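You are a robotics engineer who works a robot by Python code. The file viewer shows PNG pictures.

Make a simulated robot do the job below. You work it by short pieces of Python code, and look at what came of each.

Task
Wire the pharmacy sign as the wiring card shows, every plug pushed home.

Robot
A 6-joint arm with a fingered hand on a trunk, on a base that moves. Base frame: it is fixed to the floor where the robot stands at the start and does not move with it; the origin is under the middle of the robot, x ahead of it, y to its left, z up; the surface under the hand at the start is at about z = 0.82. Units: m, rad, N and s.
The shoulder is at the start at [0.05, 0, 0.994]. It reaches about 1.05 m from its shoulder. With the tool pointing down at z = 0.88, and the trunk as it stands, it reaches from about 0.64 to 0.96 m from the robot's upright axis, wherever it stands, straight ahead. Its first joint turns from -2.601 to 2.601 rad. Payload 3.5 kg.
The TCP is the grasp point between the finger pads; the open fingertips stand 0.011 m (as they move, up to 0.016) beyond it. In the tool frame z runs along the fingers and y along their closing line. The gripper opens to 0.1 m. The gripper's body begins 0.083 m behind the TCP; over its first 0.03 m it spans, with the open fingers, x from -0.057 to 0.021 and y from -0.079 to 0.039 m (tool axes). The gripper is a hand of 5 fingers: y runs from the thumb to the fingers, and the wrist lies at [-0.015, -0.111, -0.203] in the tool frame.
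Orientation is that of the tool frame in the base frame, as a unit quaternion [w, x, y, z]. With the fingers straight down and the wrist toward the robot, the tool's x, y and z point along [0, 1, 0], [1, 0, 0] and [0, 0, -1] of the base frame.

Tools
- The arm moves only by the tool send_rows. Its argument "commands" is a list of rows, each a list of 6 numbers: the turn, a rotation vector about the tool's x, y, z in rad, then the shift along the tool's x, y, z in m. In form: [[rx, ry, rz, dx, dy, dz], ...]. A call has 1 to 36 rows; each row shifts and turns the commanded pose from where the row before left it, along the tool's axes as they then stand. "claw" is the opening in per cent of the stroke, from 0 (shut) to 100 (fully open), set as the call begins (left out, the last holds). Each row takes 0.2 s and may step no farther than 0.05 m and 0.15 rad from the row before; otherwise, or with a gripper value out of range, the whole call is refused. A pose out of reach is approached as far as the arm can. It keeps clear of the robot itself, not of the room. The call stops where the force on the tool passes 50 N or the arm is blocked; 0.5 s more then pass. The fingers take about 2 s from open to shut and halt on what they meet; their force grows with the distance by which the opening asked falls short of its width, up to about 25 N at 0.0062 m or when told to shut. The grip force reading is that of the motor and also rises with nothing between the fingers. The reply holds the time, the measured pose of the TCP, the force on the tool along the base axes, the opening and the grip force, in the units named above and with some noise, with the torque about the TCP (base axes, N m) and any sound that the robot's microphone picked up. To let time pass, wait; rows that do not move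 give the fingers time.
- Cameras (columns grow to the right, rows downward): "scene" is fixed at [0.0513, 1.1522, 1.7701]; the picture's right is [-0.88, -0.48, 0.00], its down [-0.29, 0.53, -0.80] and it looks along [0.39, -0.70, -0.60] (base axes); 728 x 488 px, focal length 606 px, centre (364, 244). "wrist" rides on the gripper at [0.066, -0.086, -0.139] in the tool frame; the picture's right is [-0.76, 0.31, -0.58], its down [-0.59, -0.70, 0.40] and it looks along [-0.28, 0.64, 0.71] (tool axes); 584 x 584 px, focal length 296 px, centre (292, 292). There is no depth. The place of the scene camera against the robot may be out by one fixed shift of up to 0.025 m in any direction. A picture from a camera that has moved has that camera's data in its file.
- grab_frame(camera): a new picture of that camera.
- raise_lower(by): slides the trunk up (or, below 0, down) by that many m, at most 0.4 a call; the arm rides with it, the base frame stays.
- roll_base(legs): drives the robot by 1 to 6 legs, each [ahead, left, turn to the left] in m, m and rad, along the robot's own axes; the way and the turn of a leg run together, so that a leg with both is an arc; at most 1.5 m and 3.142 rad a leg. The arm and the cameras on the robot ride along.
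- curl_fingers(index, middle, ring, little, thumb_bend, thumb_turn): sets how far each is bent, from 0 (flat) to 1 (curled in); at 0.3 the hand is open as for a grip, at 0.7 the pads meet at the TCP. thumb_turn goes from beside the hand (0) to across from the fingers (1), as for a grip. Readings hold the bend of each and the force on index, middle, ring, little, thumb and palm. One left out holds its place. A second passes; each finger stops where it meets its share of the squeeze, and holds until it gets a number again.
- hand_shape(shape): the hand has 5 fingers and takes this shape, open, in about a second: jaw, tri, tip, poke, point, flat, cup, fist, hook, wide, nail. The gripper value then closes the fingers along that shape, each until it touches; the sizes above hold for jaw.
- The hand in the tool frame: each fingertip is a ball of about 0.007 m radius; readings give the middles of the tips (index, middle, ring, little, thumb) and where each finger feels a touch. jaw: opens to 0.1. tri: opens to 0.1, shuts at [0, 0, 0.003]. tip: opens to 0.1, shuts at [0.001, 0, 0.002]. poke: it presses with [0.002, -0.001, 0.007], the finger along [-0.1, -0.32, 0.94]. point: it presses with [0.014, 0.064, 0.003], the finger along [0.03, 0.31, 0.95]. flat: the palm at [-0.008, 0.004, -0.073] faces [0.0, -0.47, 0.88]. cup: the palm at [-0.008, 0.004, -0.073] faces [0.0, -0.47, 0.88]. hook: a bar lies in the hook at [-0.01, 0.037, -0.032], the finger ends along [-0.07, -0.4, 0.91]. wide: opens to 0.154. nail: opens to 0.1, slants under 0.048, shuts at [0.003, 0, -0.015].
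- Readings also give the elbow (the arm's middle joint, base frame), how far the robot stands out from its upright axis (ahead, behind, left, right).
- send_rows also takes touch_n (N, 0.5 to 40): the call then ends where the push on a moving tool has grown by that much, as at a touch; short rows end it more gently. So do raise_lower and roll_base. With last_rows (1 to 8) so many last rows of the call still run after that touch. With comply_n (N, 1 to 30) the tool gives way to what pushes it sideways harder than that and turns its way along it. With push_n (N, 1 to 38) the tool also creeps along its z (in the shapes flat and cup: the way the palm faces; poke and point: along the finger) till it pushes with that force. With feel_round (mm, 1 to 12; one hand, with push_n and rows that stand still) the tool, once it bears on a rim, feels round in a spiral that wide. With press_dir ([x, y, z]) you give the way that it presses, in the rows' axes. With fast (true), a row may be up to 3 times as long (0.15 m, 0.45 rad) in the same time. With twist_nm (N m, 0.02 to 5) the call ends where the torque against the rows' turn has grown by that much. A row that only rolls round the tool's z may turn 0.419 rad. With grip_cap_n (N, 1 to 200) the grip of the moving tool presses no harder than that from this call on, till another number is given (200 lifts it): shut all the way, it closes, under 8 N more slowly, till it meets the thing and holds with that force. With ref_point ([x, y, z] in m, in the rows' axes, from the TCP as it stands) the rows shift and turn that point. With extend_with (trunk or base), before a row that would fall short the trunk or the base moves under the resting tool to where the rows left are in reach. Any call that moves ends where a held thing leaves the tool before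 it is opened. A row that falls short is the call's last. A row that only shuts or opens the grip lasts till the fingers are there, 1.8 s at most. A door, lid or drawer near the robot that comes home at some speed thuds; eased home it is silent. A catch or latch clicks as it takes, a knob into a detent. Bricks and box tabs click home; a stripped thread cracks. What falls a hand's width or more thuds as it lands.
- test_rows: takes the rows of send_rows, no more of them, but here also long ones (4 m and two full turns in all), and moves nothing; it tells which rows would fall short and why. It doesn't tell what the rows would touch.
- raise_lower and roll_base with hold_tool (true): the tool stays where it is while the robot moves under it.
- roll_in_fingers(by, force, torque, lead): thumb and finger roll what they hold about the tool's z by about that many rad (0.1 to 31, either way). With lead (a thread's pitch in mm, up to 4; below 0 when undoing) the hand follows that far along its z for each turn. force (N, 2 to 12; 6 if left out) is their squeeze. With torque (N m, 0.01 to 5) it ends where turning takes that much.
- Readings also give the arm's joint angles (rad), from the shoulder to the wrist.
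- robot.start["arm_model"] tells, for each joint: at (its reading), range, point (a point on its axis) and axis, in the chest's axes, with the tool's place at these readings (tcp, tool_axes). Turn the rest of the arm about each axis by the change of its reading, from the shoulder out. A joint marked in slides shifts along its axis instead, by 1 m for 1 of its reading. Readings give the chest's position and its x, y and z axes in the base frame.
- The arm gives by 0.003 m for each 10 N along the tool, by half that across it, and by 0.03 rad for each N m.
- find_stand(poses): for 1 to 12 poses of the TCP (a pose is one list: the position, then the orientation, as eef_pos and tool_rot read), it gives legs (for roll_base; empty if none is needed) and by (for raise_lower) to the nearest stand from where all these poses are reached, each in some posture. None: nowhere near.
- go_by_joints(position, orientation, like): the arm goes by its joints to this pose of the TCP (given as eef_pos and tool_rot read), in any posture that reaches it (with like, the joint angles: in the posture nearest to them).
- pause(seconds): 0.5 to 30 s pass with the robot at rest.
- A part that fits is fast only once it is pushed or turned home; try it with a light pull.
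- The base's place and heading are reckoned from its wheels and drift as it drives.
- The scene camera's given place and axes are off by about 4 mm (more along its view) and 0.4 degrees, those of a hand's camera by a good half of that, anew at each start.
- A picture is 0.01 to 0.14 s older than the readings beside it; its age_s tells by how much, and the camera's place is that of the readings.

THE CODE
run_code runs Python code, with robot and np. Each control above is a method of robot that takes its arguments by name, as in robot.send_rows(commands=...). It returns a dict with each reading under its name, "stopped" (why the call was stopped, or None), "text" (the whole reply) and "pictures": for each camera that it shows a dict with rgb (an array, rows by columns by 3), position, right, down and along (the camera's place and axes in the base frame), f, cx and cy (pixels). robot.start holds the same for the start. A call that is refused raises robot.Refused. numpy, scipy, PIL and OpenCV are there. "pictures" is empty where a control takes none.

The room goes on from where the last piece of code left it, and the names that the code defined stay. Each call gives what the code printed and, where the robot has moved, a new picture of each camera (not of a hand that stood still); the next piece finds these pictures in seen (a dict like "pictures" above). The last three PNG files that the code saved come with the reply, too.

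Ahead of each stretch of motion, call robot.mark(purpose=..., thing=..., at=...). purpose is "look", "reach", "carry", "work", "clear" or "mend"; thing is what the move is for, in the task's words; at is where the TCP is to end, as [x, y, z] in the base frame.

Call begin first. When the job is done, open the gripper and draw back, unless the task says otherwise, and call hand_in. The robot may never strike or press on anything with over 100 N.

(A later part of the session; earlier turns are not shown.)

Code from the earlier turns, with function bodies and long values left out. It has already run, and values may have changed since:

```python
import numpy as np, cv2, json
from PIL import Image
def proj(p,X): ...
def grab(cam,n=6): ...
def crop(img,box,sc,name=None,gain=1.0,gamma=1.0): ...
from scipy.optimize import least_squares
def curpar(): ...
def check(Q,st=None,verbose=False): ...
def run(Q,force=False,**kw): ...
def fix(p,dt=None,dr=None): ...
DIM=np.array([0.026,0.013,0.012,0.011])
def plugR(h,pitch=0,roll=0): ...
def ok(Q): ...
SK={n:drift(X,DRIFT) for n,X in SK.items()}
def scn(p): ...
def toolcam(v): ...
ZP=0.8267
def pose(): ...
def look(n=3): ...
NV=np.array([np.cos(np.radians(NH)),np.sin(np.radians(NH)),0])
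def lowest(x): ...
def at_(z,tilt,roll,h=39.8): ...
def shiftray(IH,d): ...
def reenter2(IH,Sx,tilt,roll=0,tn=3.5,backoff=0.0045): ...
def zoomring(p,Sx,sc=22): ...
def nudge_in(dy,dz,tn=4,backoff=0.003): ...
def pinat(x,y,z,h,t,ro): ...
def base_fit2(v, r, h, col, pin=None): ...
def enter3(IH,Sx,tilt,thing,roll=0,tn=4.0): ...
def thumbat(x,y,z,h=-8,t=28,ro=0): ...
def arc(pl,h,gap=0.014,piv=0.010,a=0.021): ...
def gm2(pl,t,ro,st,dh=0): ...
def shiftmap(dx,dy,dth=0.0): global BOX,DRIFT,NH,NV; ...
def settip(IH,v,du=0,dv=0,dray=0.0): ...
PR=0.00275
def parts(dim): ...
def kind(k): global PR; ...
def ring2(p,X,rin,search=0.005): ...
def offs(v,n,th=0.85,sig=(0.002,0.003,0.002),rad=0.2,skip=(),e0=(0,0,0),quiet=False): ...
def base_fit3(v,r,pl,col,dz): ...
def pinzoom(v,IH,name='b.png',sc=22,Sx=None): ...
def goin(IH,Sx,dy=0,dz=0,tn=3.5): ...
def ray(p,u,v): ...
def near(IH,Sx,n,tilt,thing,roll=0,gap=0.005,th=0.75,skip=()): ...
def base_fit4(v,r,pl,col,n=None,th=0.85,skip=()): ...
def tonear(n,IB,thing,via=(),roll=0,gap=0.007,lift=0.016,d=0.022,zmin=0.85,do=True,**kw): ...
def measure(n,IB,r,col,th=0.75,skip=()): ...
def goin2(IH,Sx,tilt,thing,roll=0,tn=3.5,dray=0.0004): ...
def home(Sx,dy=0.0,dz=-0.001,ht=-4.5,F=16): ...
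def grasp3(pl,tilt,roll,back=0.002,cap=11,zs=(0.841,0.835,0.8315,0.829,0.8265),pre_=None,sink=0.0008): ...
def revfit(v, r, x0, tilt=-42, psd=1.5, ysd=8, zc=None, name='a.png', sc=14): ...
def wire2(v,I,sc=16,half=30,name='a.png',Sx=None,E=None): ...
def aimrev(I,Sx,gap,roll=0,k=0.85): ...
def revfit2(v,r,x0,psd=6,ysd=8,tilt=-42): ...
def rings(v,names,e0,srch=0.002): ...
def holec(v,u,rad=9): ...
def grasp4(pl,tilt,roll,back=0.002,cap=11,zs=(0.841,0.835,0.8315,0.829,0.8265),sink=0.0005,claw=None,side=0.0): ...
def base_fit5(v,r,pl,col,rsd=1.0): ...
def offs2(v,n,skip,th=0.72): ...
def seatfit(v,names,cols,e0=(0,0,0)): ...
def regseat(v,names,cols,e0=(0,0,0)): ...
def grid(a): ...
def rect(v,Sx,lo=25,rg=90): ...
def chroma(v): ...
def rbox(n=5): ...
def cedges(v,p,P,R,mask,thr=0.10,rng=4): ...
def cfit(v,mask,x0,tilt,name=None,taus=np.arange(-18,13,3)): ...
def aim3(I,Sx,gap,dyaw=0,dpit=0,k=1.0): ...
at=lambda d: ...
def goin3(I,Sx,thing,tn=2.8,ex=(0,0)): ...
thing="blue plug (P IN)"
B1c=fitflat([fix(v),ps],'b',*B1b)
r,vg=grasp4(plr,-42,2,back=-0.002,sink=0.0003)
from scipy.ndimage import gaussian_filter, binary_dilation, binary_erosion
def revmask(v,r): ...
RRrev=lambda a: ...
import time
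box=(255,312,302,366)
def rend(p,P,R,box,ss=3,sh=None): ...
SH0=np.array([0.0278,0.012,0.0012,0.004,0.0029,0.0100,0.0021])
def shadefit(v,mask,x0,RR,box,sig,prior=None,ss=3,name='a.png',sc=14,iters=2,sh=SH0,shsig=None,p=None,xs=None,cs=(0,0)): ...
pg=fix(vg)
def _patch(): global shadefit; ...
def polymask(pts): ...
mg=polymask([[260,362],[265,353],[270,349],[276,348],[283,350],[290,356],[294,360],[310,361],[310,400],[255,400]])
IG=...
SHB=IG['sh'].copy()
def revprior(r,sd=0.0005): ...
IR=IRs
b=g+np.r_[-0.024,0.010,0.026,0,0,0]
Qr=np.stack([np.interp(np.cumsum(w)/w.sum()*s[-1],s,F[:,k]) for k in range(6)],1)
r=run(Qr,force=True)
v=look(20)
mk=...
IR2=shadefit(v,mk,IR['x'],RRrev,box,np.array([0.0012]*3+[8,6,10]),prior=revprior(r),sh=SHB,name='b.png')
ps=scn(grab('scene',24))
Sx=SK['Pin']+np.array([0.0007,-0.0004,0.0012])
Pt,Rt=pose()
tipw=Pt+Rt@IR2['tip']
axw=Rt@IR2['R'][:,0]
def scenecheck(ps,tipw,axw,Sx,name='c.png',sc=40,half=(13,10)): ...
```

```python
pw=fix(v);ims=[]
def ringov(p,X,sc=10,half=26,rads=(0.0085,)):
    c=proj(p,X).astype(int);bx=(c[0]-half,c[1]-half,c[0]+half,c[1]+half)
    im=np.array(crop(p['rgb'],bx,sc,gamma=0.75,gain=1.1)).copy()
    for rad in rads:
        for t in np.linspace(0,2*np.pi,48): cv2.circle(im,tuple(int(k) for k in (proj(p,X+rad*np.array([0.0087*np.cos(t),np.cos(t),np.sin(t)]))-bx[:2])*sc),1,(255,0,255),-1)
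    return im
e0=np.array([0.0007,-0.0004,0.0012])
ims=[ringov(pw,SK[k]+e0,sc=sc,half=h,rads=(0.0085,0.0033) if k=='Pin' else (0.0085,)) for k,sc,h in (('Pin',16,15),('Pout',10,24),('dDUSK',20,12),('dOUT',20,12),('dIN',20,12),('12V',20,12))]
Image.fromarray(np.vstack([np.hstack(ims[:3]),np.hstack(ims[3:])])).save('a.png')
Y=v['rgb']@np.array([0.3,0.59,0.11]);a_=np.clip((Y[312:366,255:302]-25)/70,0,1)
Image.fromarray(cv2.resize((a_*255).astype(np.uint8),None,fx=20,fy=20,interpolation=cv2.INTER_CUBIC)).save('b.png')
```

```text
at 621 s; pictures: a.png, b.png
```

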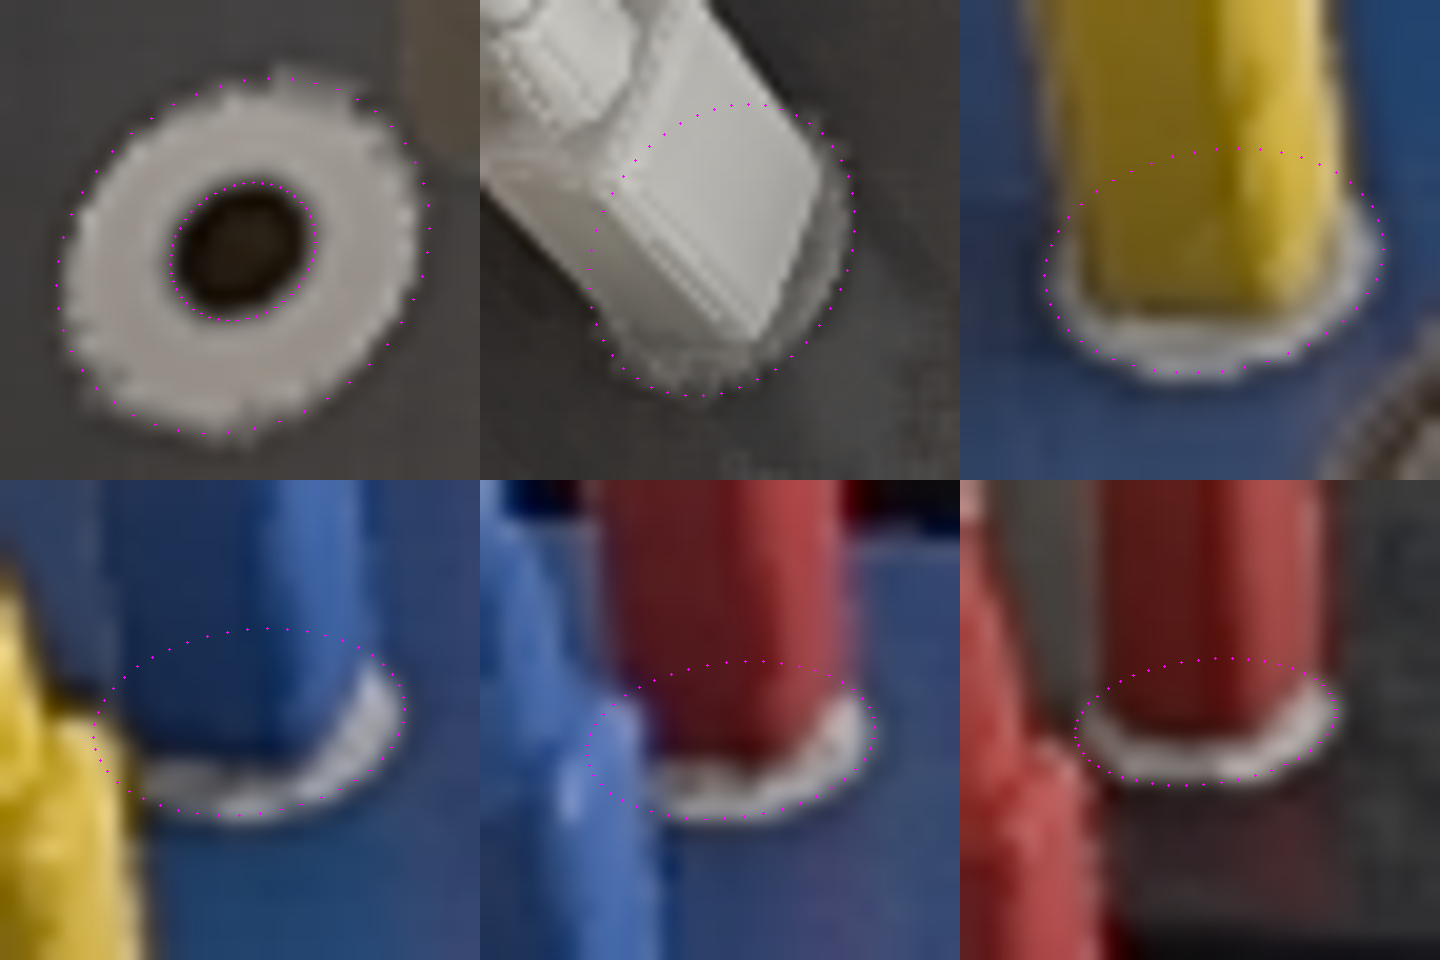

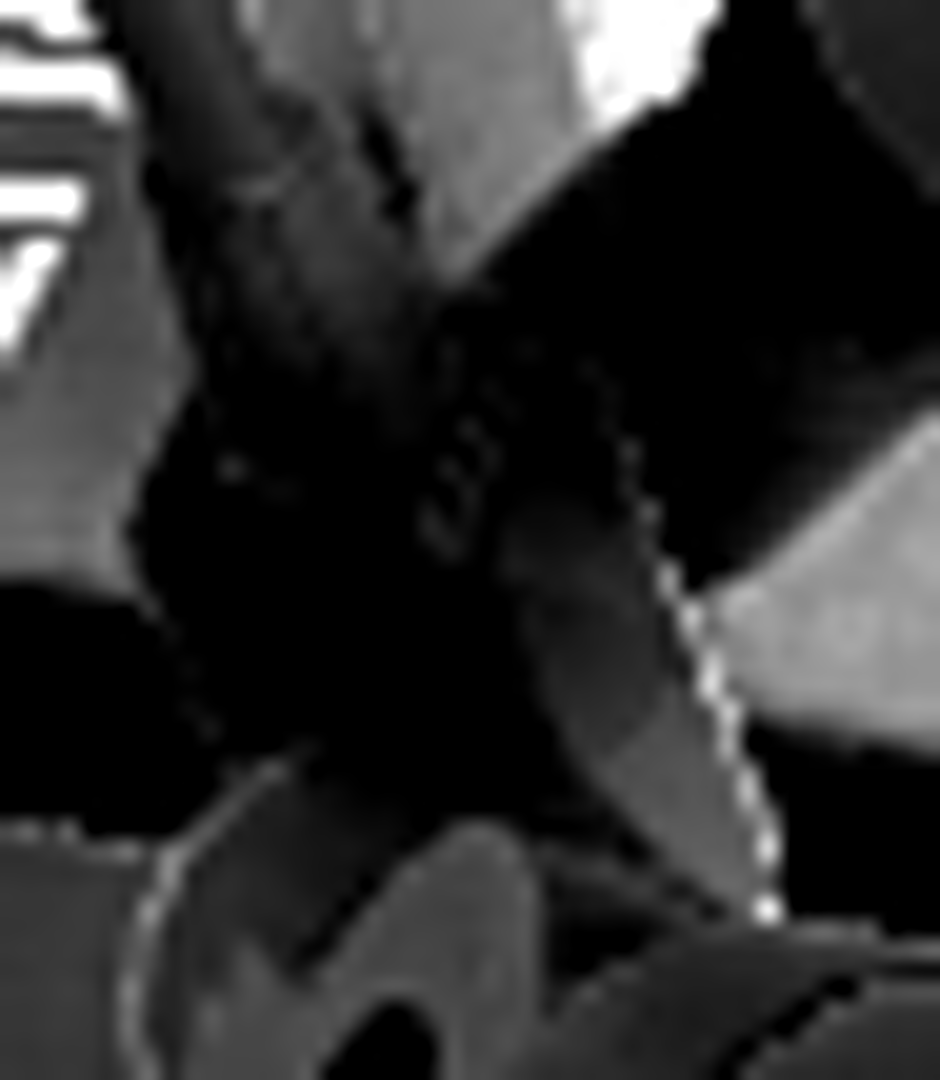

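```python
def shadefit2(v,mask,x0,RR,box,sig,prior=None,ss=4,name='a.png',sc=14,iters=2,sh=SH0,shsig=None,p=None,xs=None,wc=(5,7)):
    p=p or toolcam(v);I=np.asarray(v['rgb'],float)[box[1]:box[3],box[0]:box[2]];M0=~mask[box[1]:box[3],box[0]:box[2]]
    YC=np.array([[0.3,0.59,0.11],[-1,0,1.0]]);I=I@YC.T;Hh,Ww=I.shape[:2]
    def dn(a,c=0):
        if c==0:
            b=cv2.resize(gaussian_filter(a,0.3*ss),(Ww,Hh),interpolation=cv2.INTER_AREA);return b+0.5*(b-gaussian_filter(b,1.0))
        return cv2.resize(gaussian_filter(a,1.1*ss),(Ww,Hh),interpolation=cv2.INTER_AREA)
    z0=np.r_[x0,sh];z=z0.copy()
    if xs is not None: z[:6]=xs
    steps=np.r_[[0.0002]*3+[0.8]*3,[0.0002]*7];nf=6 if shsig is None else 13;sg=np.r_[sig,[1]*7 if shsig is None else shsig]
    for it in range(iters):
        al,k,N,X=rend(p,z[:3],RR(z[3:6]),box,ss,z[6:]);A=dn(al,1);bg=[]
        for c in range(2):
            out=(~binary_dilation(A>(0.45,0.3)[c],iterations=(1,2)[c]))&M0;s_=(0.8,1.2)[c]
            bg.append(gaussian_filter(I[...,c]*out,s_)/(gaussian_filter(out*1.0,s_)+1e-9))
        bg=np.stack(bg,-1)
        far=dn(al*((-X[...,0]-z[6]/2)>0.014),1)>0.1
        M=M0&binary_dilation(A>0.3,iterations=2)&~binary_dilation(far,iterations=1)
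        def model(y):
            R=RR(y[3:6]);al,k,N,X=rend(p,y[:3],R,box,ss,y[6:]);Bs=[];O=R.T@(p['position']-y[:3]);V=O-X;V/=np.linalg.norm(V,axis=-1,keepdims=True);fr=(1-np.clip((N*V).sum(-1),0,1))**3
            for j,s in ((0,-1),(1,1),(1,-1),(2,1),(2,-1)):
                w=al*(k==0)*np.maximum(0,s*N[...,j])**2;u=X[...,2 if j<2 else 1]*150;t=X[...,0]*100 if j else X[...,1]*150
                if w.sum()>400: Bs+=[w,w*u,w*t,w*u*t,w*t*t]
                if w.sum()>30: Bs+=[w*fr,w*fr*t]
            for kk in (1,2):
                w=al*(k==kk);Bs+=[w,w*N[...,1],w*N[...,2],w*fr]+([w*N[...,0],w*(X[...,0]*200+3.8)] if kk==1 else [])
            o=[]
            for c in range(2):
                Bm=np.stack([dn(b,c) for b in Bs],-1);A=dn(al,c);T=I[...,c]-(1-A)*bg[...,c]
                Z=Bm[M];co=np.linalg.solve(Z.T@Z+(2e-3,5e-2)[c]*np.eye(Z.shape[1]),Z.T@T[M]);o.append(Bm@co+(1-A)*bg[...,c])
            return np.stack(o,-1)
        def res(y):
            d=(model(y)-I)[M]/wc;d=d/(1+(d/1.5)**2)**0.25
            return np.r_[d.ravel()*0.5,(y-z0)/sg,[] if prior is None else prior(y[:6])]
        for n in range(5):
            f0=res(z);J=np.stack([(res(z+np.eye(13)[j]*steps[j])-res(z-np.eye(13)[j]*steps[j]))/2 for j in range(nf)],1)
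            dx=-np.linalg.solve(J.T@J,J.T@f0);z[:nf]+=np.clip(dx*1.4,-3,3)*steps[:nf]
            if np.abs(dx).max()<0.08: break
    C=np.linalg.inv(J.T@J)*np.outer(steps[:nf],steps[:nf]);x=z[:6];R=RR(x[3:]);tp=x[:3]+R[:,0]*(DIM[0]/2+DIM[3])
    print('c',np.round(x[:3]*1000,1),'ypr',np.round(x[3:],1),'tip',np.round(tp*1000,1),'sd',np.round(np.sqrt(np.diag(C))[:6]*[1000,1000,1000,1,1,1],1),'cost',round(float(f0@f0),1),'shape',np.round(z[6:]*1000,1))
    if name:
        mo=np.where(M[...,None],model(z),I);df=(mo-I)
        im=np.vstack([np.hstack([I[...,0]*2.4,mo[...,0]*2.4,128+5*df[...,0]]),np.hstack([100+1.4*I[...,1],100+1.4*mo[...,1],128+4*df[...,1]])])
        Image.fromarray(cv2.resize(np.clip(im,0,255).astype(np.uint8),None,fx=sc*0.65,fy=sc*0.65,interpolation=cv2.INTER_CUBIC)).save(name)
    return dict(x=x,R=R,tip=tp,sh=z[6:],tilt=-42,cost=float(f0@f0))
t0=time.time()
IG2=shadefit2(vg,mg,np.r_[B1c[0],B1c[1],ZP,B1c[2],0,0],lambda a:plugR(*a),(256,314,298,364),np.array([0.002,0.002,0.001,4,0.5,0.5]),p=pg,sh=np.r_[SHB[:2],0.0018,SHB[3:]],shsig=np.array([0.0003,0.0001,0.0004,0.0003,0.0003,0.0006,0.0003]),xs=IG['x'],iters=1)
print(time.time()-t0)
IR3=shadefit2(v,mk,IR['x'],RRrev,(257,314,298,360),np.array([0.0012]*3+[8,6,10]),prior=revprior(r),sh=IG2['sh'],name='b.png',xs=IR2['x'])
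```

```text
c [436.7 409.8 826.3] ypr [-145.5   -0.1    0.2] tip [417.4 396.6 826.2] sd [0.2 0.2 0.1 0.5 0.3 0.4] cost 75.5 shape [27.4 11.9  2.5  3.8  2.8  9.8  2.5]
27.530678749084473
c [1.7 1.7 6.6] ypr [-4.6  5.4 -2. ] tip [-16.9  -0.1  20.4] sd [0.1 0.1 0.2 0.5 0.4 0.7] cost 88.2 shape [27.4 11.9  2.5  3.8  2.8  9.8  2.5]
at 621 s; pictures: a.png, b.png
```

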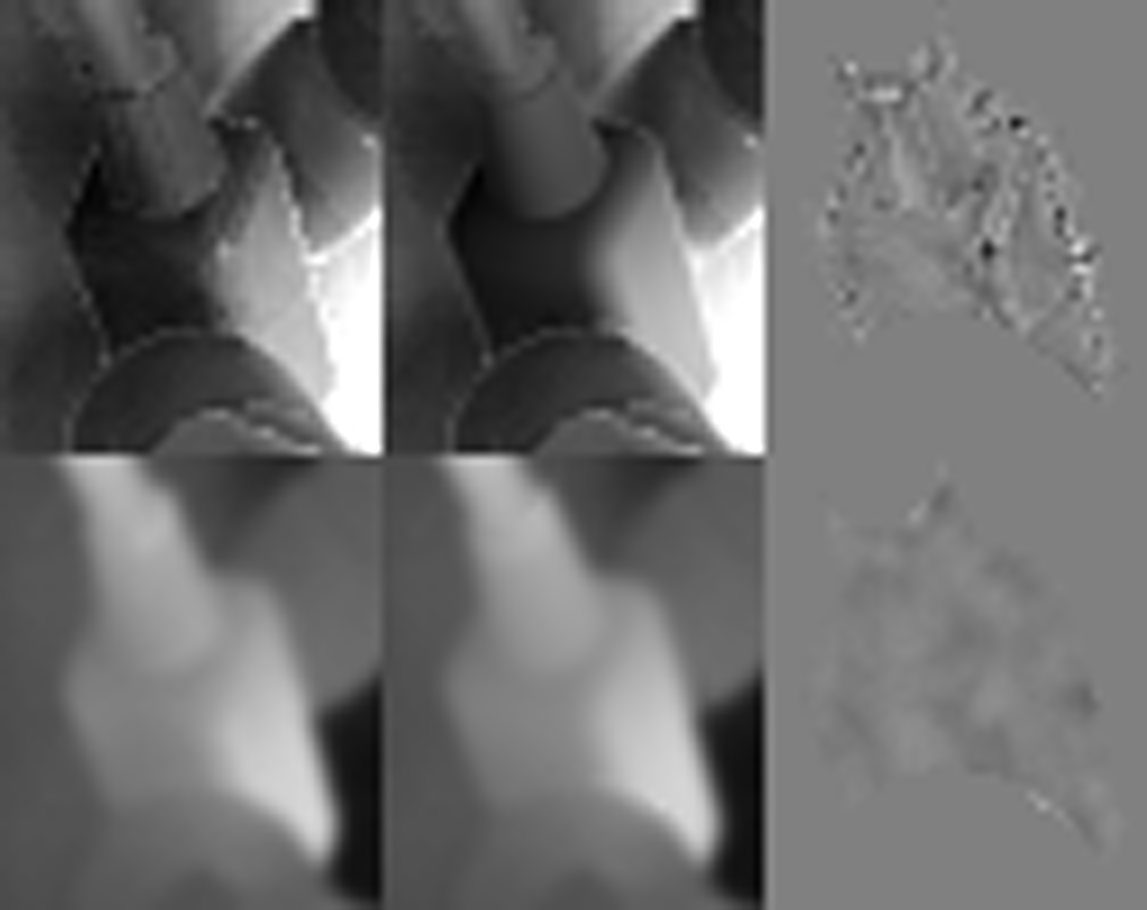

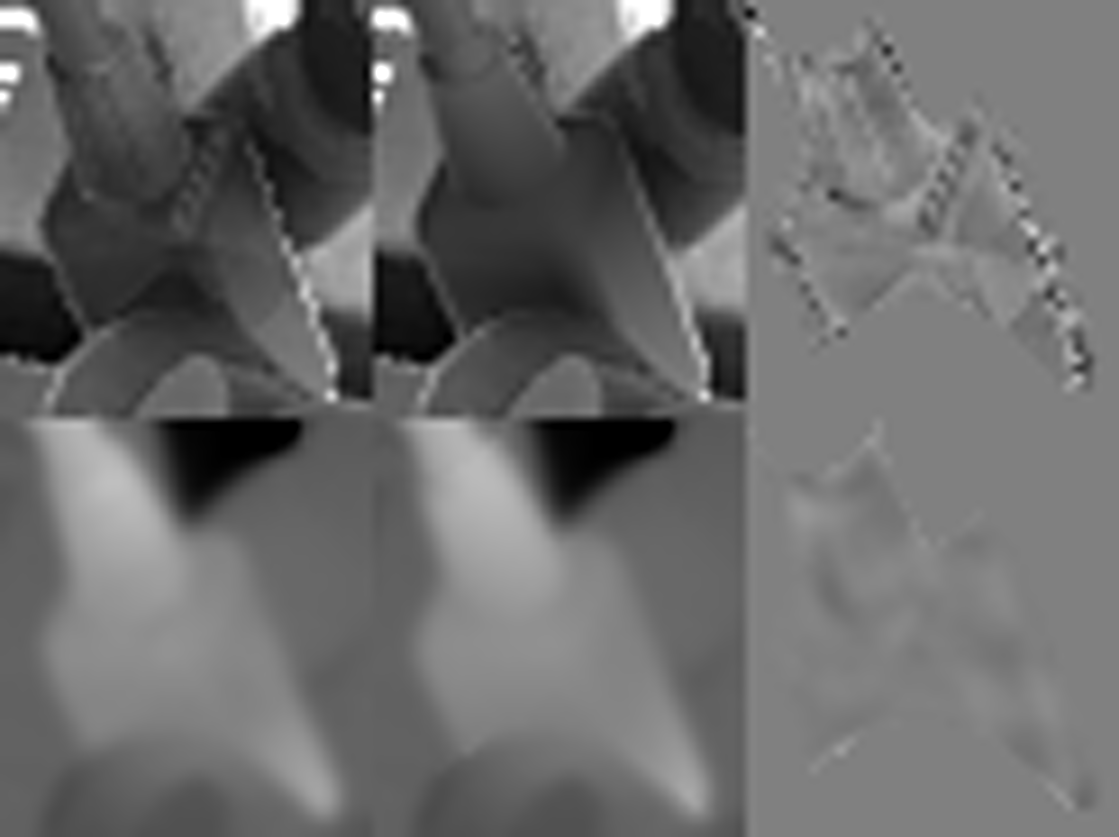

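```python
IR4=shadefit2(v,mk,IR['x'],RRrev,(257,314,298,360),np.array([0.0012]*3+[8,6,10]),prior=revprior(r),sh=IG2['sh'],name=None,xs=IR3['x']+np.r_[0,0,0,-2,2,0],iters=1)
Pt,Rt=pose();tipw=Pt+Rt@IR3['tip'];axw=Rt@IR3['R'][:,0];print(np.round((tipw-Sx)*1000,1),axw)
wire2(v,IR3,name='b.png');du=scenecheck(ps,tipw,axw,Sx)
```

```text
c [1.6 1.9 6.9] ypr [-6.   6.5 -2.6] tip [-17.3  -0.6  20.3] sd [0.1 0.1 0.2 0.5 0.4 0.7] cost 96.6 shape [27.4 11.9  2.5  3.8  2.8  9.8  2.5]
[-24.    8.8  26.1] [ 0.9907 -0.058   0.1231]
ring shift px [0.2155 0.5488] 0.8912104964256287
at 621 s; pictures: b.png, c.png
```

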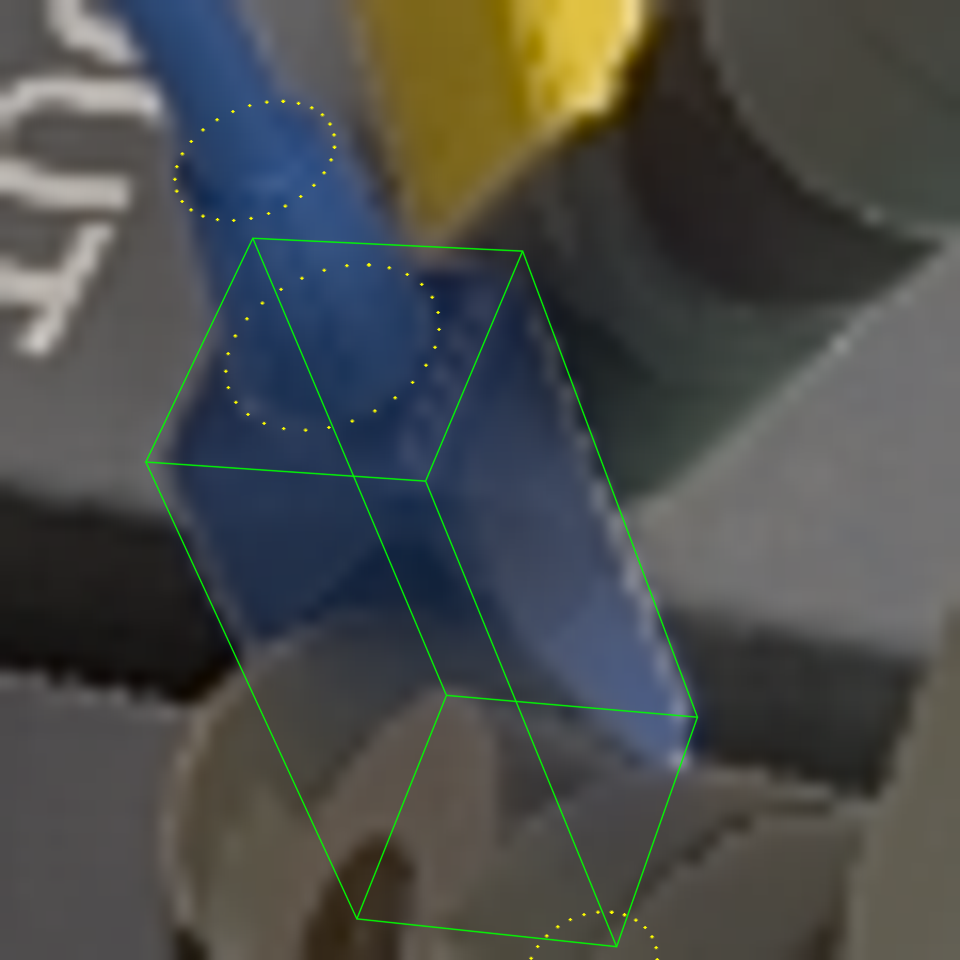

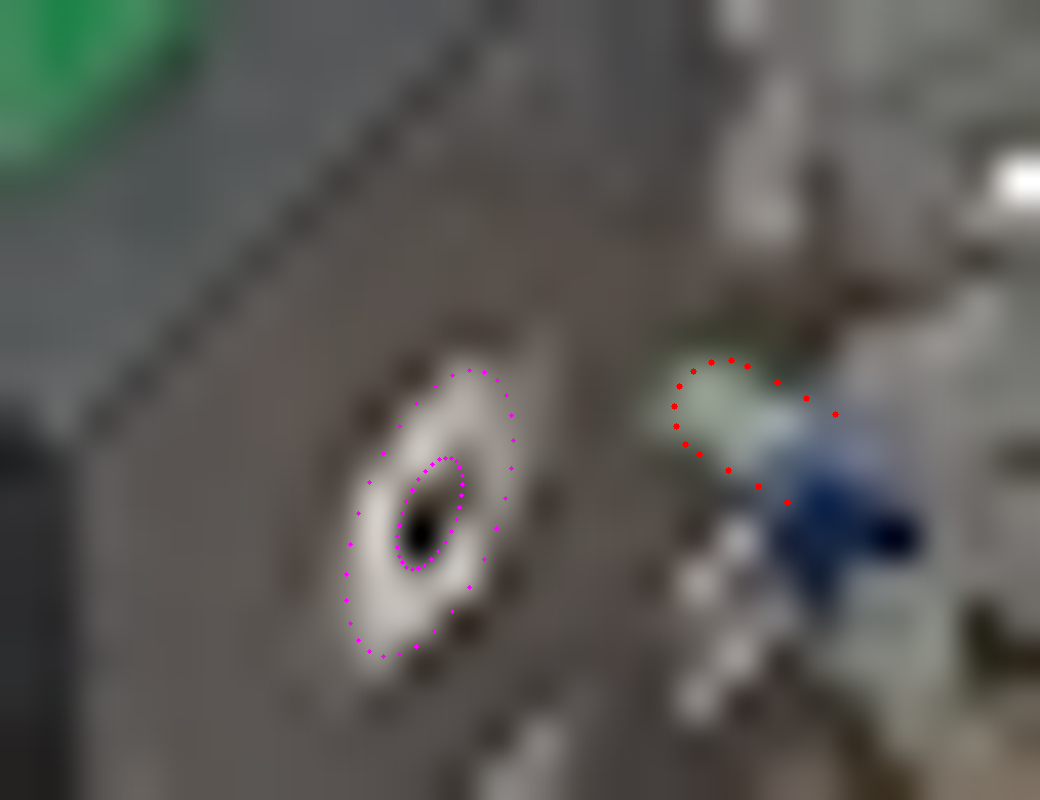

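```python
v_up,ps_up,e_up=v,ps,e0.copy()
p=curpar();IRa=dict(IR3);IRa['x']=IR3['x'].copy()
g5=aimrev(IRa,Sx,0.005,k=0.7);print(p,g5)
m1=p+(g5-p)*np.r_[0.25,0.45,0.45,0.45,0.45,0.45];m2=p+(g5-p)*np.r_[0.55,0.85,0.85,0.85,0.85,0.85];m3=g5-np.r_[NV*0.003,0,0,0]
Q=np.array([p+(m1-p)*0.35,m1,m2,m3,g5-np.r_[NV*0.0008,0,0,0],g5])
if check(Q) and ok(Q):
    robot.mark(purpose="carry",thing=thing,at=[float(k) for k in g5[:3]]);r=run(Q,force=True);print(r.get('touch'),r['fingertips'][0],r['fingertips'][4])
    v=look(20);ps=scn(grab('scene',24));crop(v['rgb'],(220,280,340,430),7,name='b.png',gamma=0.75,gain=1.1)
```

```text
[  0.6248   0.3389   0.8946 181.2327 -43.6624  -0.1254] [  0.6443   0.3295   0.8709 182.6813 -38.2093  -0.211 ]
rows 6 margin 0.323 joint 6 row 0 clear (0.0206, 'letters', 6) row 5 max joint step 0.03
rows 6 margin 0.323 joint 6 row 0 clear (0.0206, 'letters', 6) row 5 max joint step 0.03
t 622.1 stop: None | pose [0.6444 0.3322 0.8695] [182.5 -38.2  -0.3] F [-0.3, -0.1, -0.2] gap 0.0091 grip 4.9 ff 4.7 4.5 {}
[[0.0005, 0.0081, 0.0024], None, None, None, [0.0007, -0.0045, 0.0024]] [0.0012, 0.0121, 0.0031] [-0.0003, -0.0092, 0.0022]
at 623 s; pictures: scene, wrist, b.png
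```

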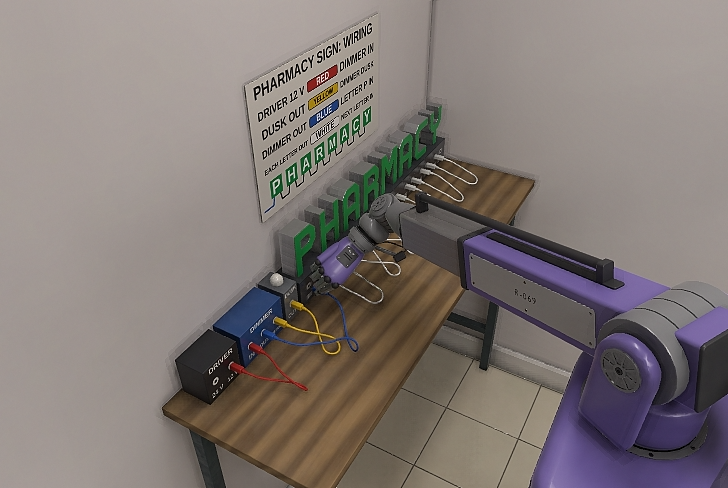

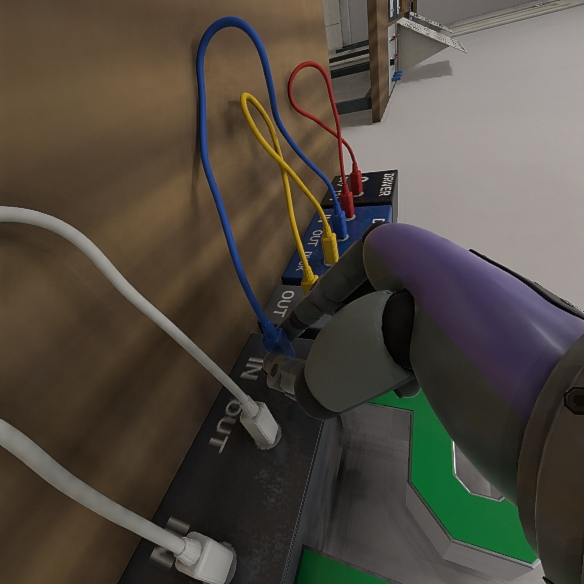

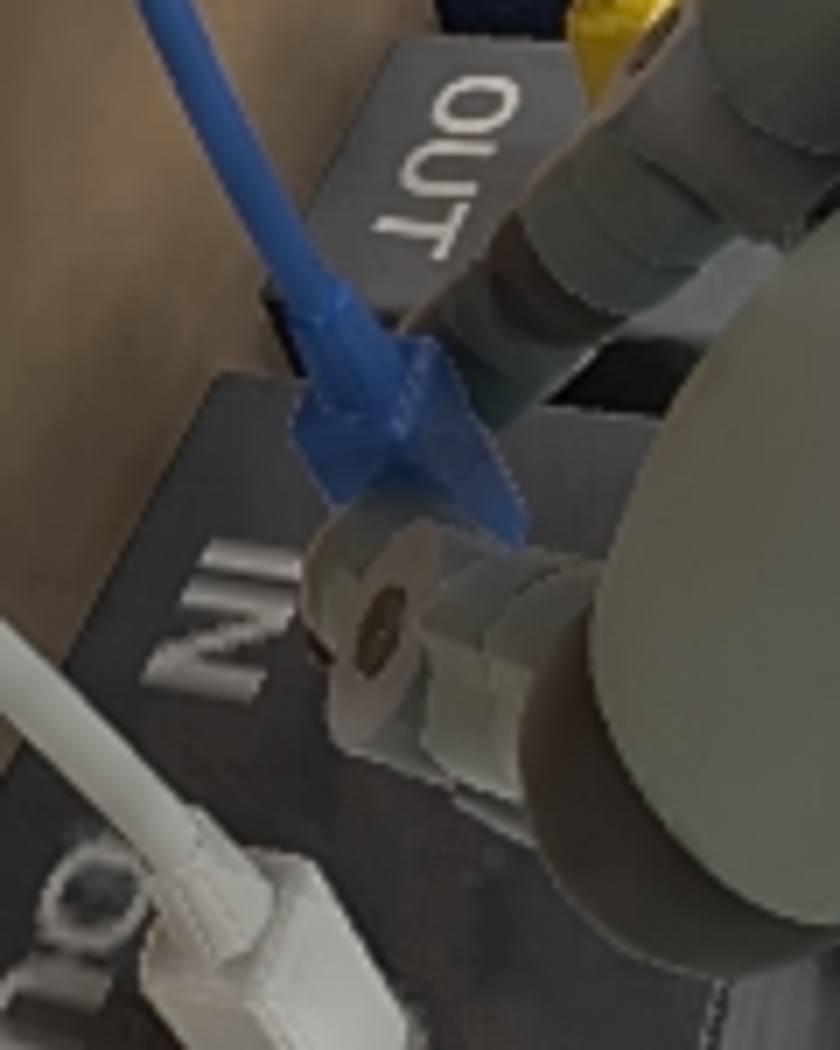

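```python
def facept(y,z,dx=0.0008): return np.array([SK['Pin'][0]+0.0087*(y-SK['Pin'][1])+dx,y,z])
def facerect(p,e,yr=(0.19,0.63),zr=(0.822,0.89),ppm=3000):
    Y,Z=np.meshgrid(np.arange(yr[1],yr[0],-1/ppm),np.arange(zr[1],zr[0],-1/ppm));X=SK['Pin'][0]+0.0087*(Y-SK['Pin'][1])+0.0008
    uv=proj(p,np.stack([X,Y,Z],-1)+e)-0.5
    return cv2.remap(np.asarray(p['rgb'],np.float32),uv[...,0].astype(np.float32),uv[...,1].astype(np.float32),cv2.INTER_CUBIC)
A_=facerect(fix(v_up),e_up);B_=facerect(fix(v),e_up)
Image.fromarray((255*np.clip(np.vstack([A_,B_])/255,0,1)**0.7).astype(np.uint8)).save('a.png')
mk=polymask([[260,362],[264,353],[270,348],[277,347],[285,351],[292,358],[310,358],[310,400],[255,400]])
IR5=shadefit2(v,mk,IR3['x'],RRrev,(255,314,300,362),np.array([0.0012]*3+[8,6,10]),prior=revprior(r),sh=IG2['sh'],name='b.png')
```

```text
c [0.9 1.8 6.9] ypr [-1.   8.6 -7.3] tip [-18.5   1.4  19.7] sd [0.1 0.2 0.2 0.5 0.4 0.7] cost 115.4 shape [27.4 11.9  2.5  3.8  2.8  9.8  2.5]
at 623 s; pictures: a.png, b.png
```

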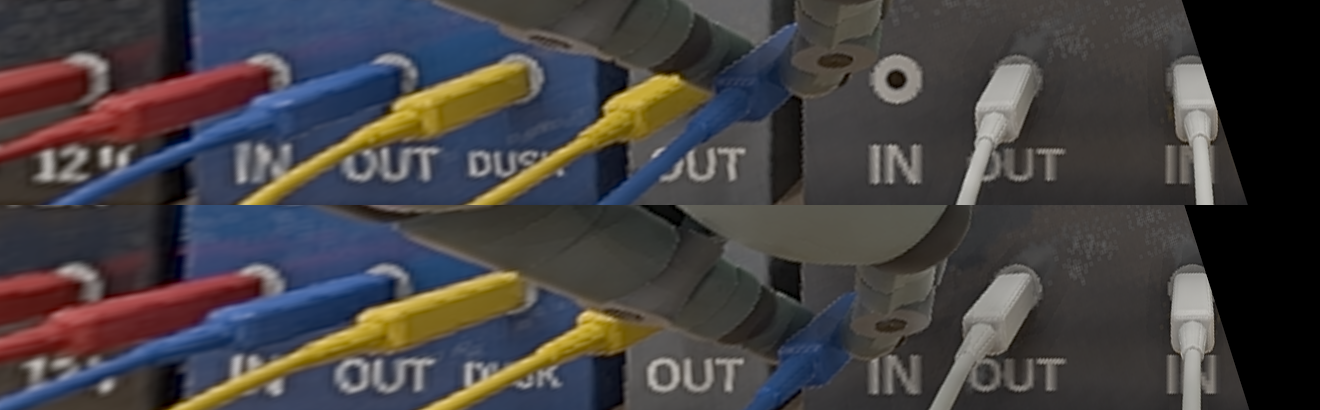

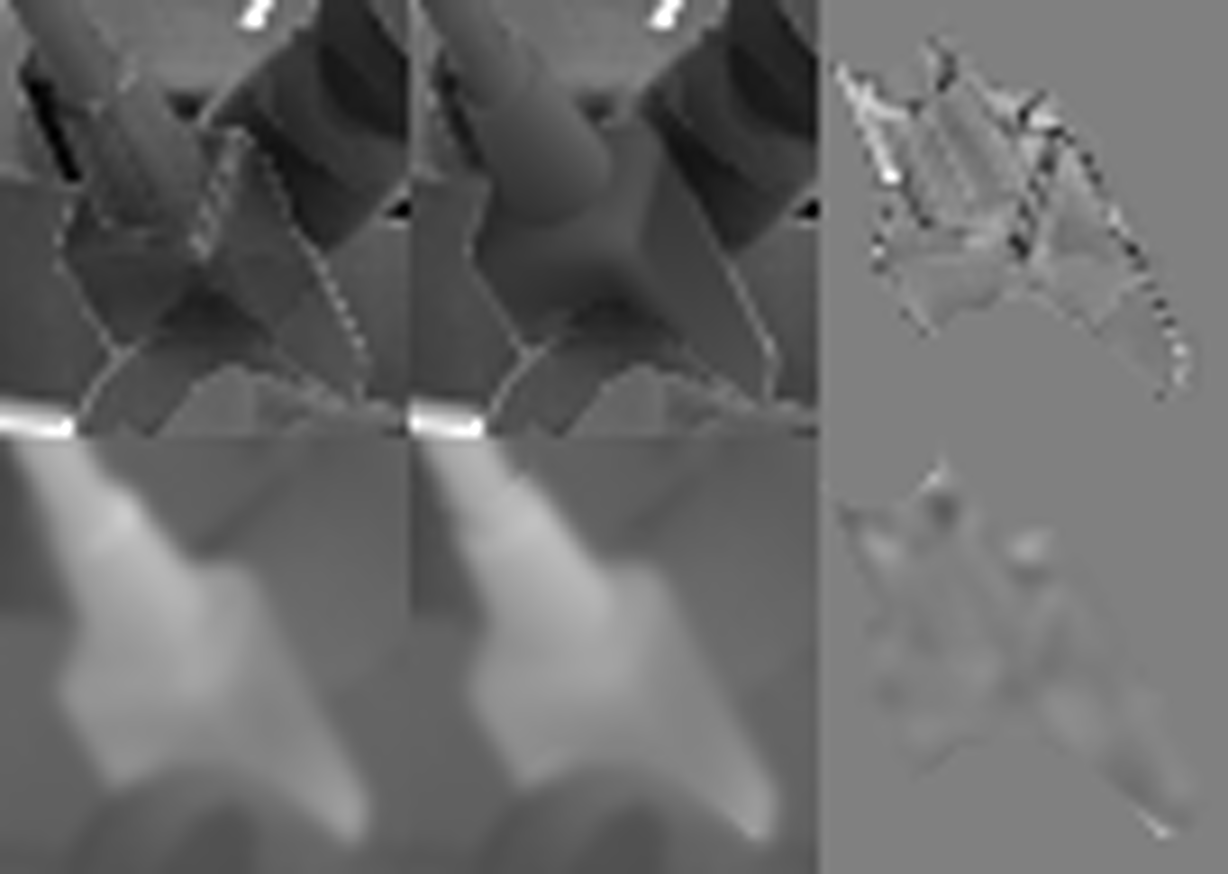

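```python
PATCH=[(862,146,926,190),(1020,144,1070,188),(690,146,746,186),(466,148,500,180),(372,146,442,186),(1160,146,1178,188),(376,50,420,66),(246,50,292,64),(528,60,548,98),(60,50,110,64)]
def reglabels(v,e,patches=PATCH,show=False):
    p=fix(v);gA=A_.min(2)
    for it in range(3):
        gB=facerect(p,e).min(2);obs=[]
        for b_ in patches:
            T=gA[b_[1]:b_[3],b_[0]:b_[2]];s=12;S_=gB[max(0,b_[1]-s):b_[3]+s,b_[0]-s:b_[2]+s]
            c=cv2.matchTemplate(S_,T,cv2.TM_CCOEFF_NORMED);i,j=np.unravel_index(c.argmax(),c.shape)
            if c.max()<0.72 or min(i,j)==0 or i==c.shape[0]-1 or j==c.shape[1]-1: continue
            di=0.5*(c[i-1,j]-c[i+1,j])/(c[i-1,j]-2*c[i,j]+c[i+1,j]);dj=0.5*(c[i,j-1]-c[i,j+1])/(c[i,j-1]-2*c[i,j]+c[i,j+1])
            y=0.63-(b_[0]+b_[2])/6000;z=0.89-(b_[1]+b_[3])/6000
            obs.append((facept(y,z),proj(p,facept(y-(j+dj-s)/3000,z-(i+di-s)/3000)+e),c.max()))
        o=least_squares(lambda d:np.concatenate([(proj(p,X+d)-u)/0.3 for X,u,c in obs]),e,x_scale=0.001,loss='soft_l1');e=o.x
    print('e',np.round(e*1000,1),[(round(X[1],3),round(float(c),2)) for X,u,c in obs],np.round(o.fun*0.3,1));return e
e1=reglabels(v,e_up)
Sx=SK['Pin']+e1
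Pt,Rt=pose();tipw=Pt+Rt@IR5['tip'];axw=Rt@IR5['R'][:,0];print(np.round((tipw-Sx)*1000,1),axw)
def scenecheck2(ps,tipw,axw,Sx,name='c.png',sc=40,half=(13,10)):
    uv,c,_=ring2(ps_up,SK['Pin'],0.0033);du=uv-proj(ps,Sx)
    c0=uv.astype(int)+[3,0];bx=(c0[0]-half[0],c0[1]-half[1],c0[0]+half[0],c0[1]+half[1])
    im=np.array(crop(ps['rgb'],bx,sc,gamma=0.7,gain=1.3)).copy()
    ray_=tipw-ps['position'];s=np.cross(axw,ray_);s/=np.linalg.norm(s)
    prof=[(0,0),(0.11*PR,0.4*PR),(0.36*PR,0.73*PR),(0.73*PR,0.95*PR)]+[(a,PR) for a in np.arange(0.003,DIM[3],0.002)]
    for q in [tipw-axw*a+s*w*k for k in (1,-1) for a,w in prof]: cv2.circle(im,tuple(int(k) for k in (proj(ps,q)+du-bx[:2])*sc),3,(255,0,0),-1)
    for rad in (0.0033,0.0085):
        for t in np.linspace(0,2*np.pi,30): cv2.circle(im,tuple(int(k) for k in (proj(ps,Sx+rad*np.array([0,np.cos(t),np.sin(t)]))+du-bx[:2])*sc),2,(255,0,255),-1)
    Image.fromarray(im).save(name)
scenecheck2(ps,tipw,axw,Sx);wire2(v,IR5,name='b.png',Sx=Sx,half=36,sc=13);
```

```text
e [-0.7 -0.9  0.2] [(np.float64(0.332), 0.97), (np.float64(0.282), 0.97), (np.float64(0.391), 0.96), (np.float64(0.469), 0.77), (np.float64(0.494), 0.93), (np.float64(0.24), 0.99), (np.float64(0.497), 0.98), (np.float64(0.54), 0.99), (np.float64(0.602), 0.98)] [ 0.1  0.  -0.3 -0.1 -0.   0.1  0.1 -0.1  0.1  0.2 -0.3 -0.2  0.2  0.1  0.2  0.1  0.2  0.2]
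[-3.9  1.6  1.3] [0.996  0.0274 0.0845]
at 623 s; pictures: c.png, b.png
```

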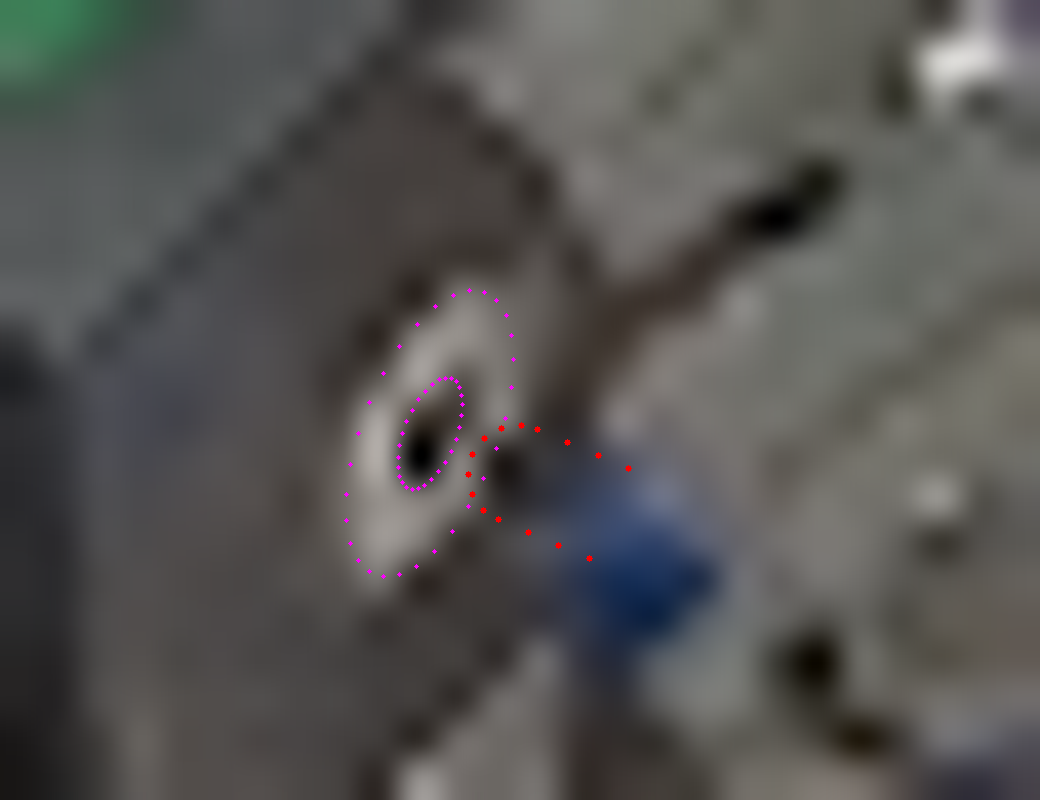

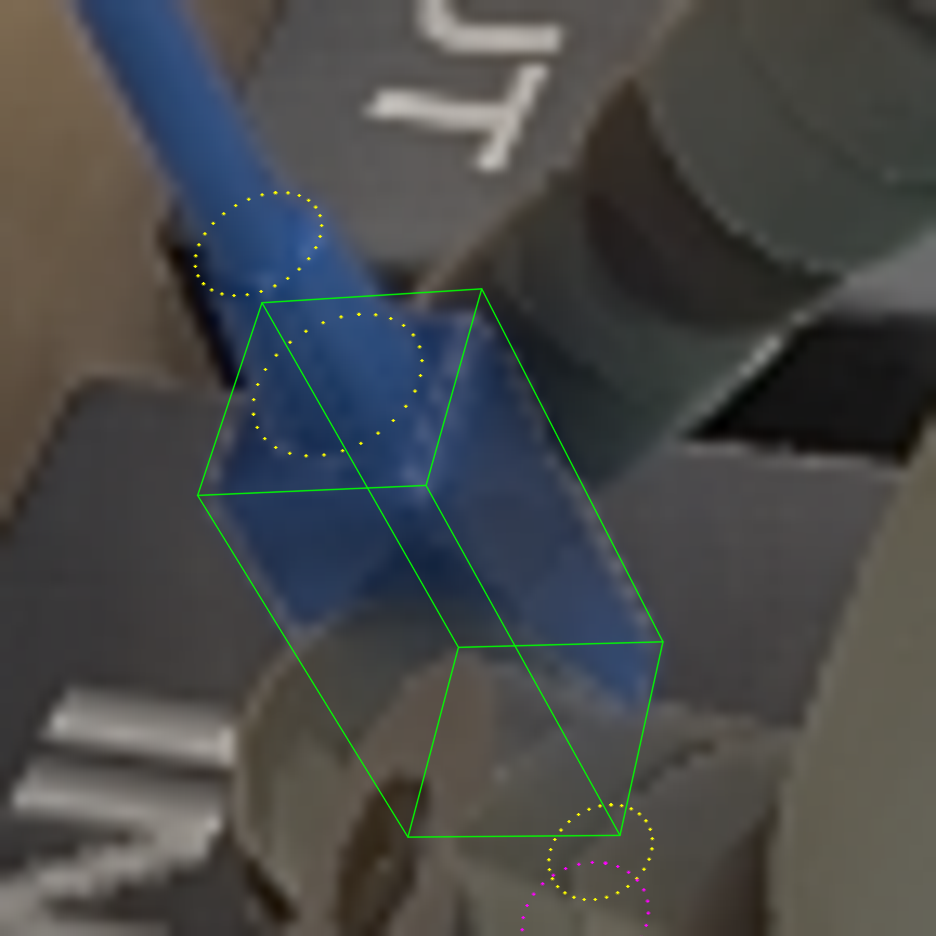

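```python
for d_ in (np.r_[0,0,0,-3,2,0],np.r_[0,0,0,2,-2,3]):
    J_=shadefit2(v,mk,IR5['x'],RRrev,(255,314,300,362),np.array([0.0012]*3+[8,6,10]),prior=revprior(r),sh=IG2['sh'],name=None,xs=IR5['x']+d_,iters=2)
    print('   tip-S',np.round((Pt+Rt@J_['tip']-Sx)*1000,1))
```

```text
c [1.  1.8 6.8] ypr [-0.8  8.4 -8.8] tip [-18.4   1.5  19.7] sd [0.1 0.2 0.2 0.5 0.4 0.8] cost 112.3 shape [27.4 11.9  2.5  3.8  2.8  9.8  2.5]
   tip-S [-4.1  1.6  1.3]
c [0.6 1.9 7.2] ypr [ 0.1  7.2 -4.7] tip [-18.5   2.   20.5] sd [0.1 0.2 0.2 0.5 0.4 0.8] cost 91.2 shape [27.4 11.9  2.5  3.8  2.8  9.8  2.5]
   tip-S [-3.5  2.2  0.6]
at 623 s; pictures: none, as the robot has not moved
```

```python
IR6=shadefit2(v,mk,J_['x'],RRrev,(255,314,300,362),np.array([0.0012]*3+[8,6,10]),prior=revprior(r),sh=IG2['sh'],name='a.png',xs=J_['x']+np.r_[0,0,0,0,0,2],iters=3)
print('   tip-S',np.round((Pt+Rt@IR6['tip']-Sx)*1000,1));wire2(v,IR6,name='b.png',Sx=Sx,half=36,sc=13);
```

```text
c [0.4 2.4 7.9] ypr [ 0.5  7.3 -3.6] tip [-18.8   2.6  21.1] sd [0.1 0.2 0.2 0.5 0.4 0.9] cost 97.7 shape [27.4 11.9  2.5  3.8  2.8  9.8  2.5]
   tip-S [-2.9  2.8  0.3]
at 623 s; pictures: a.png, b.png
```

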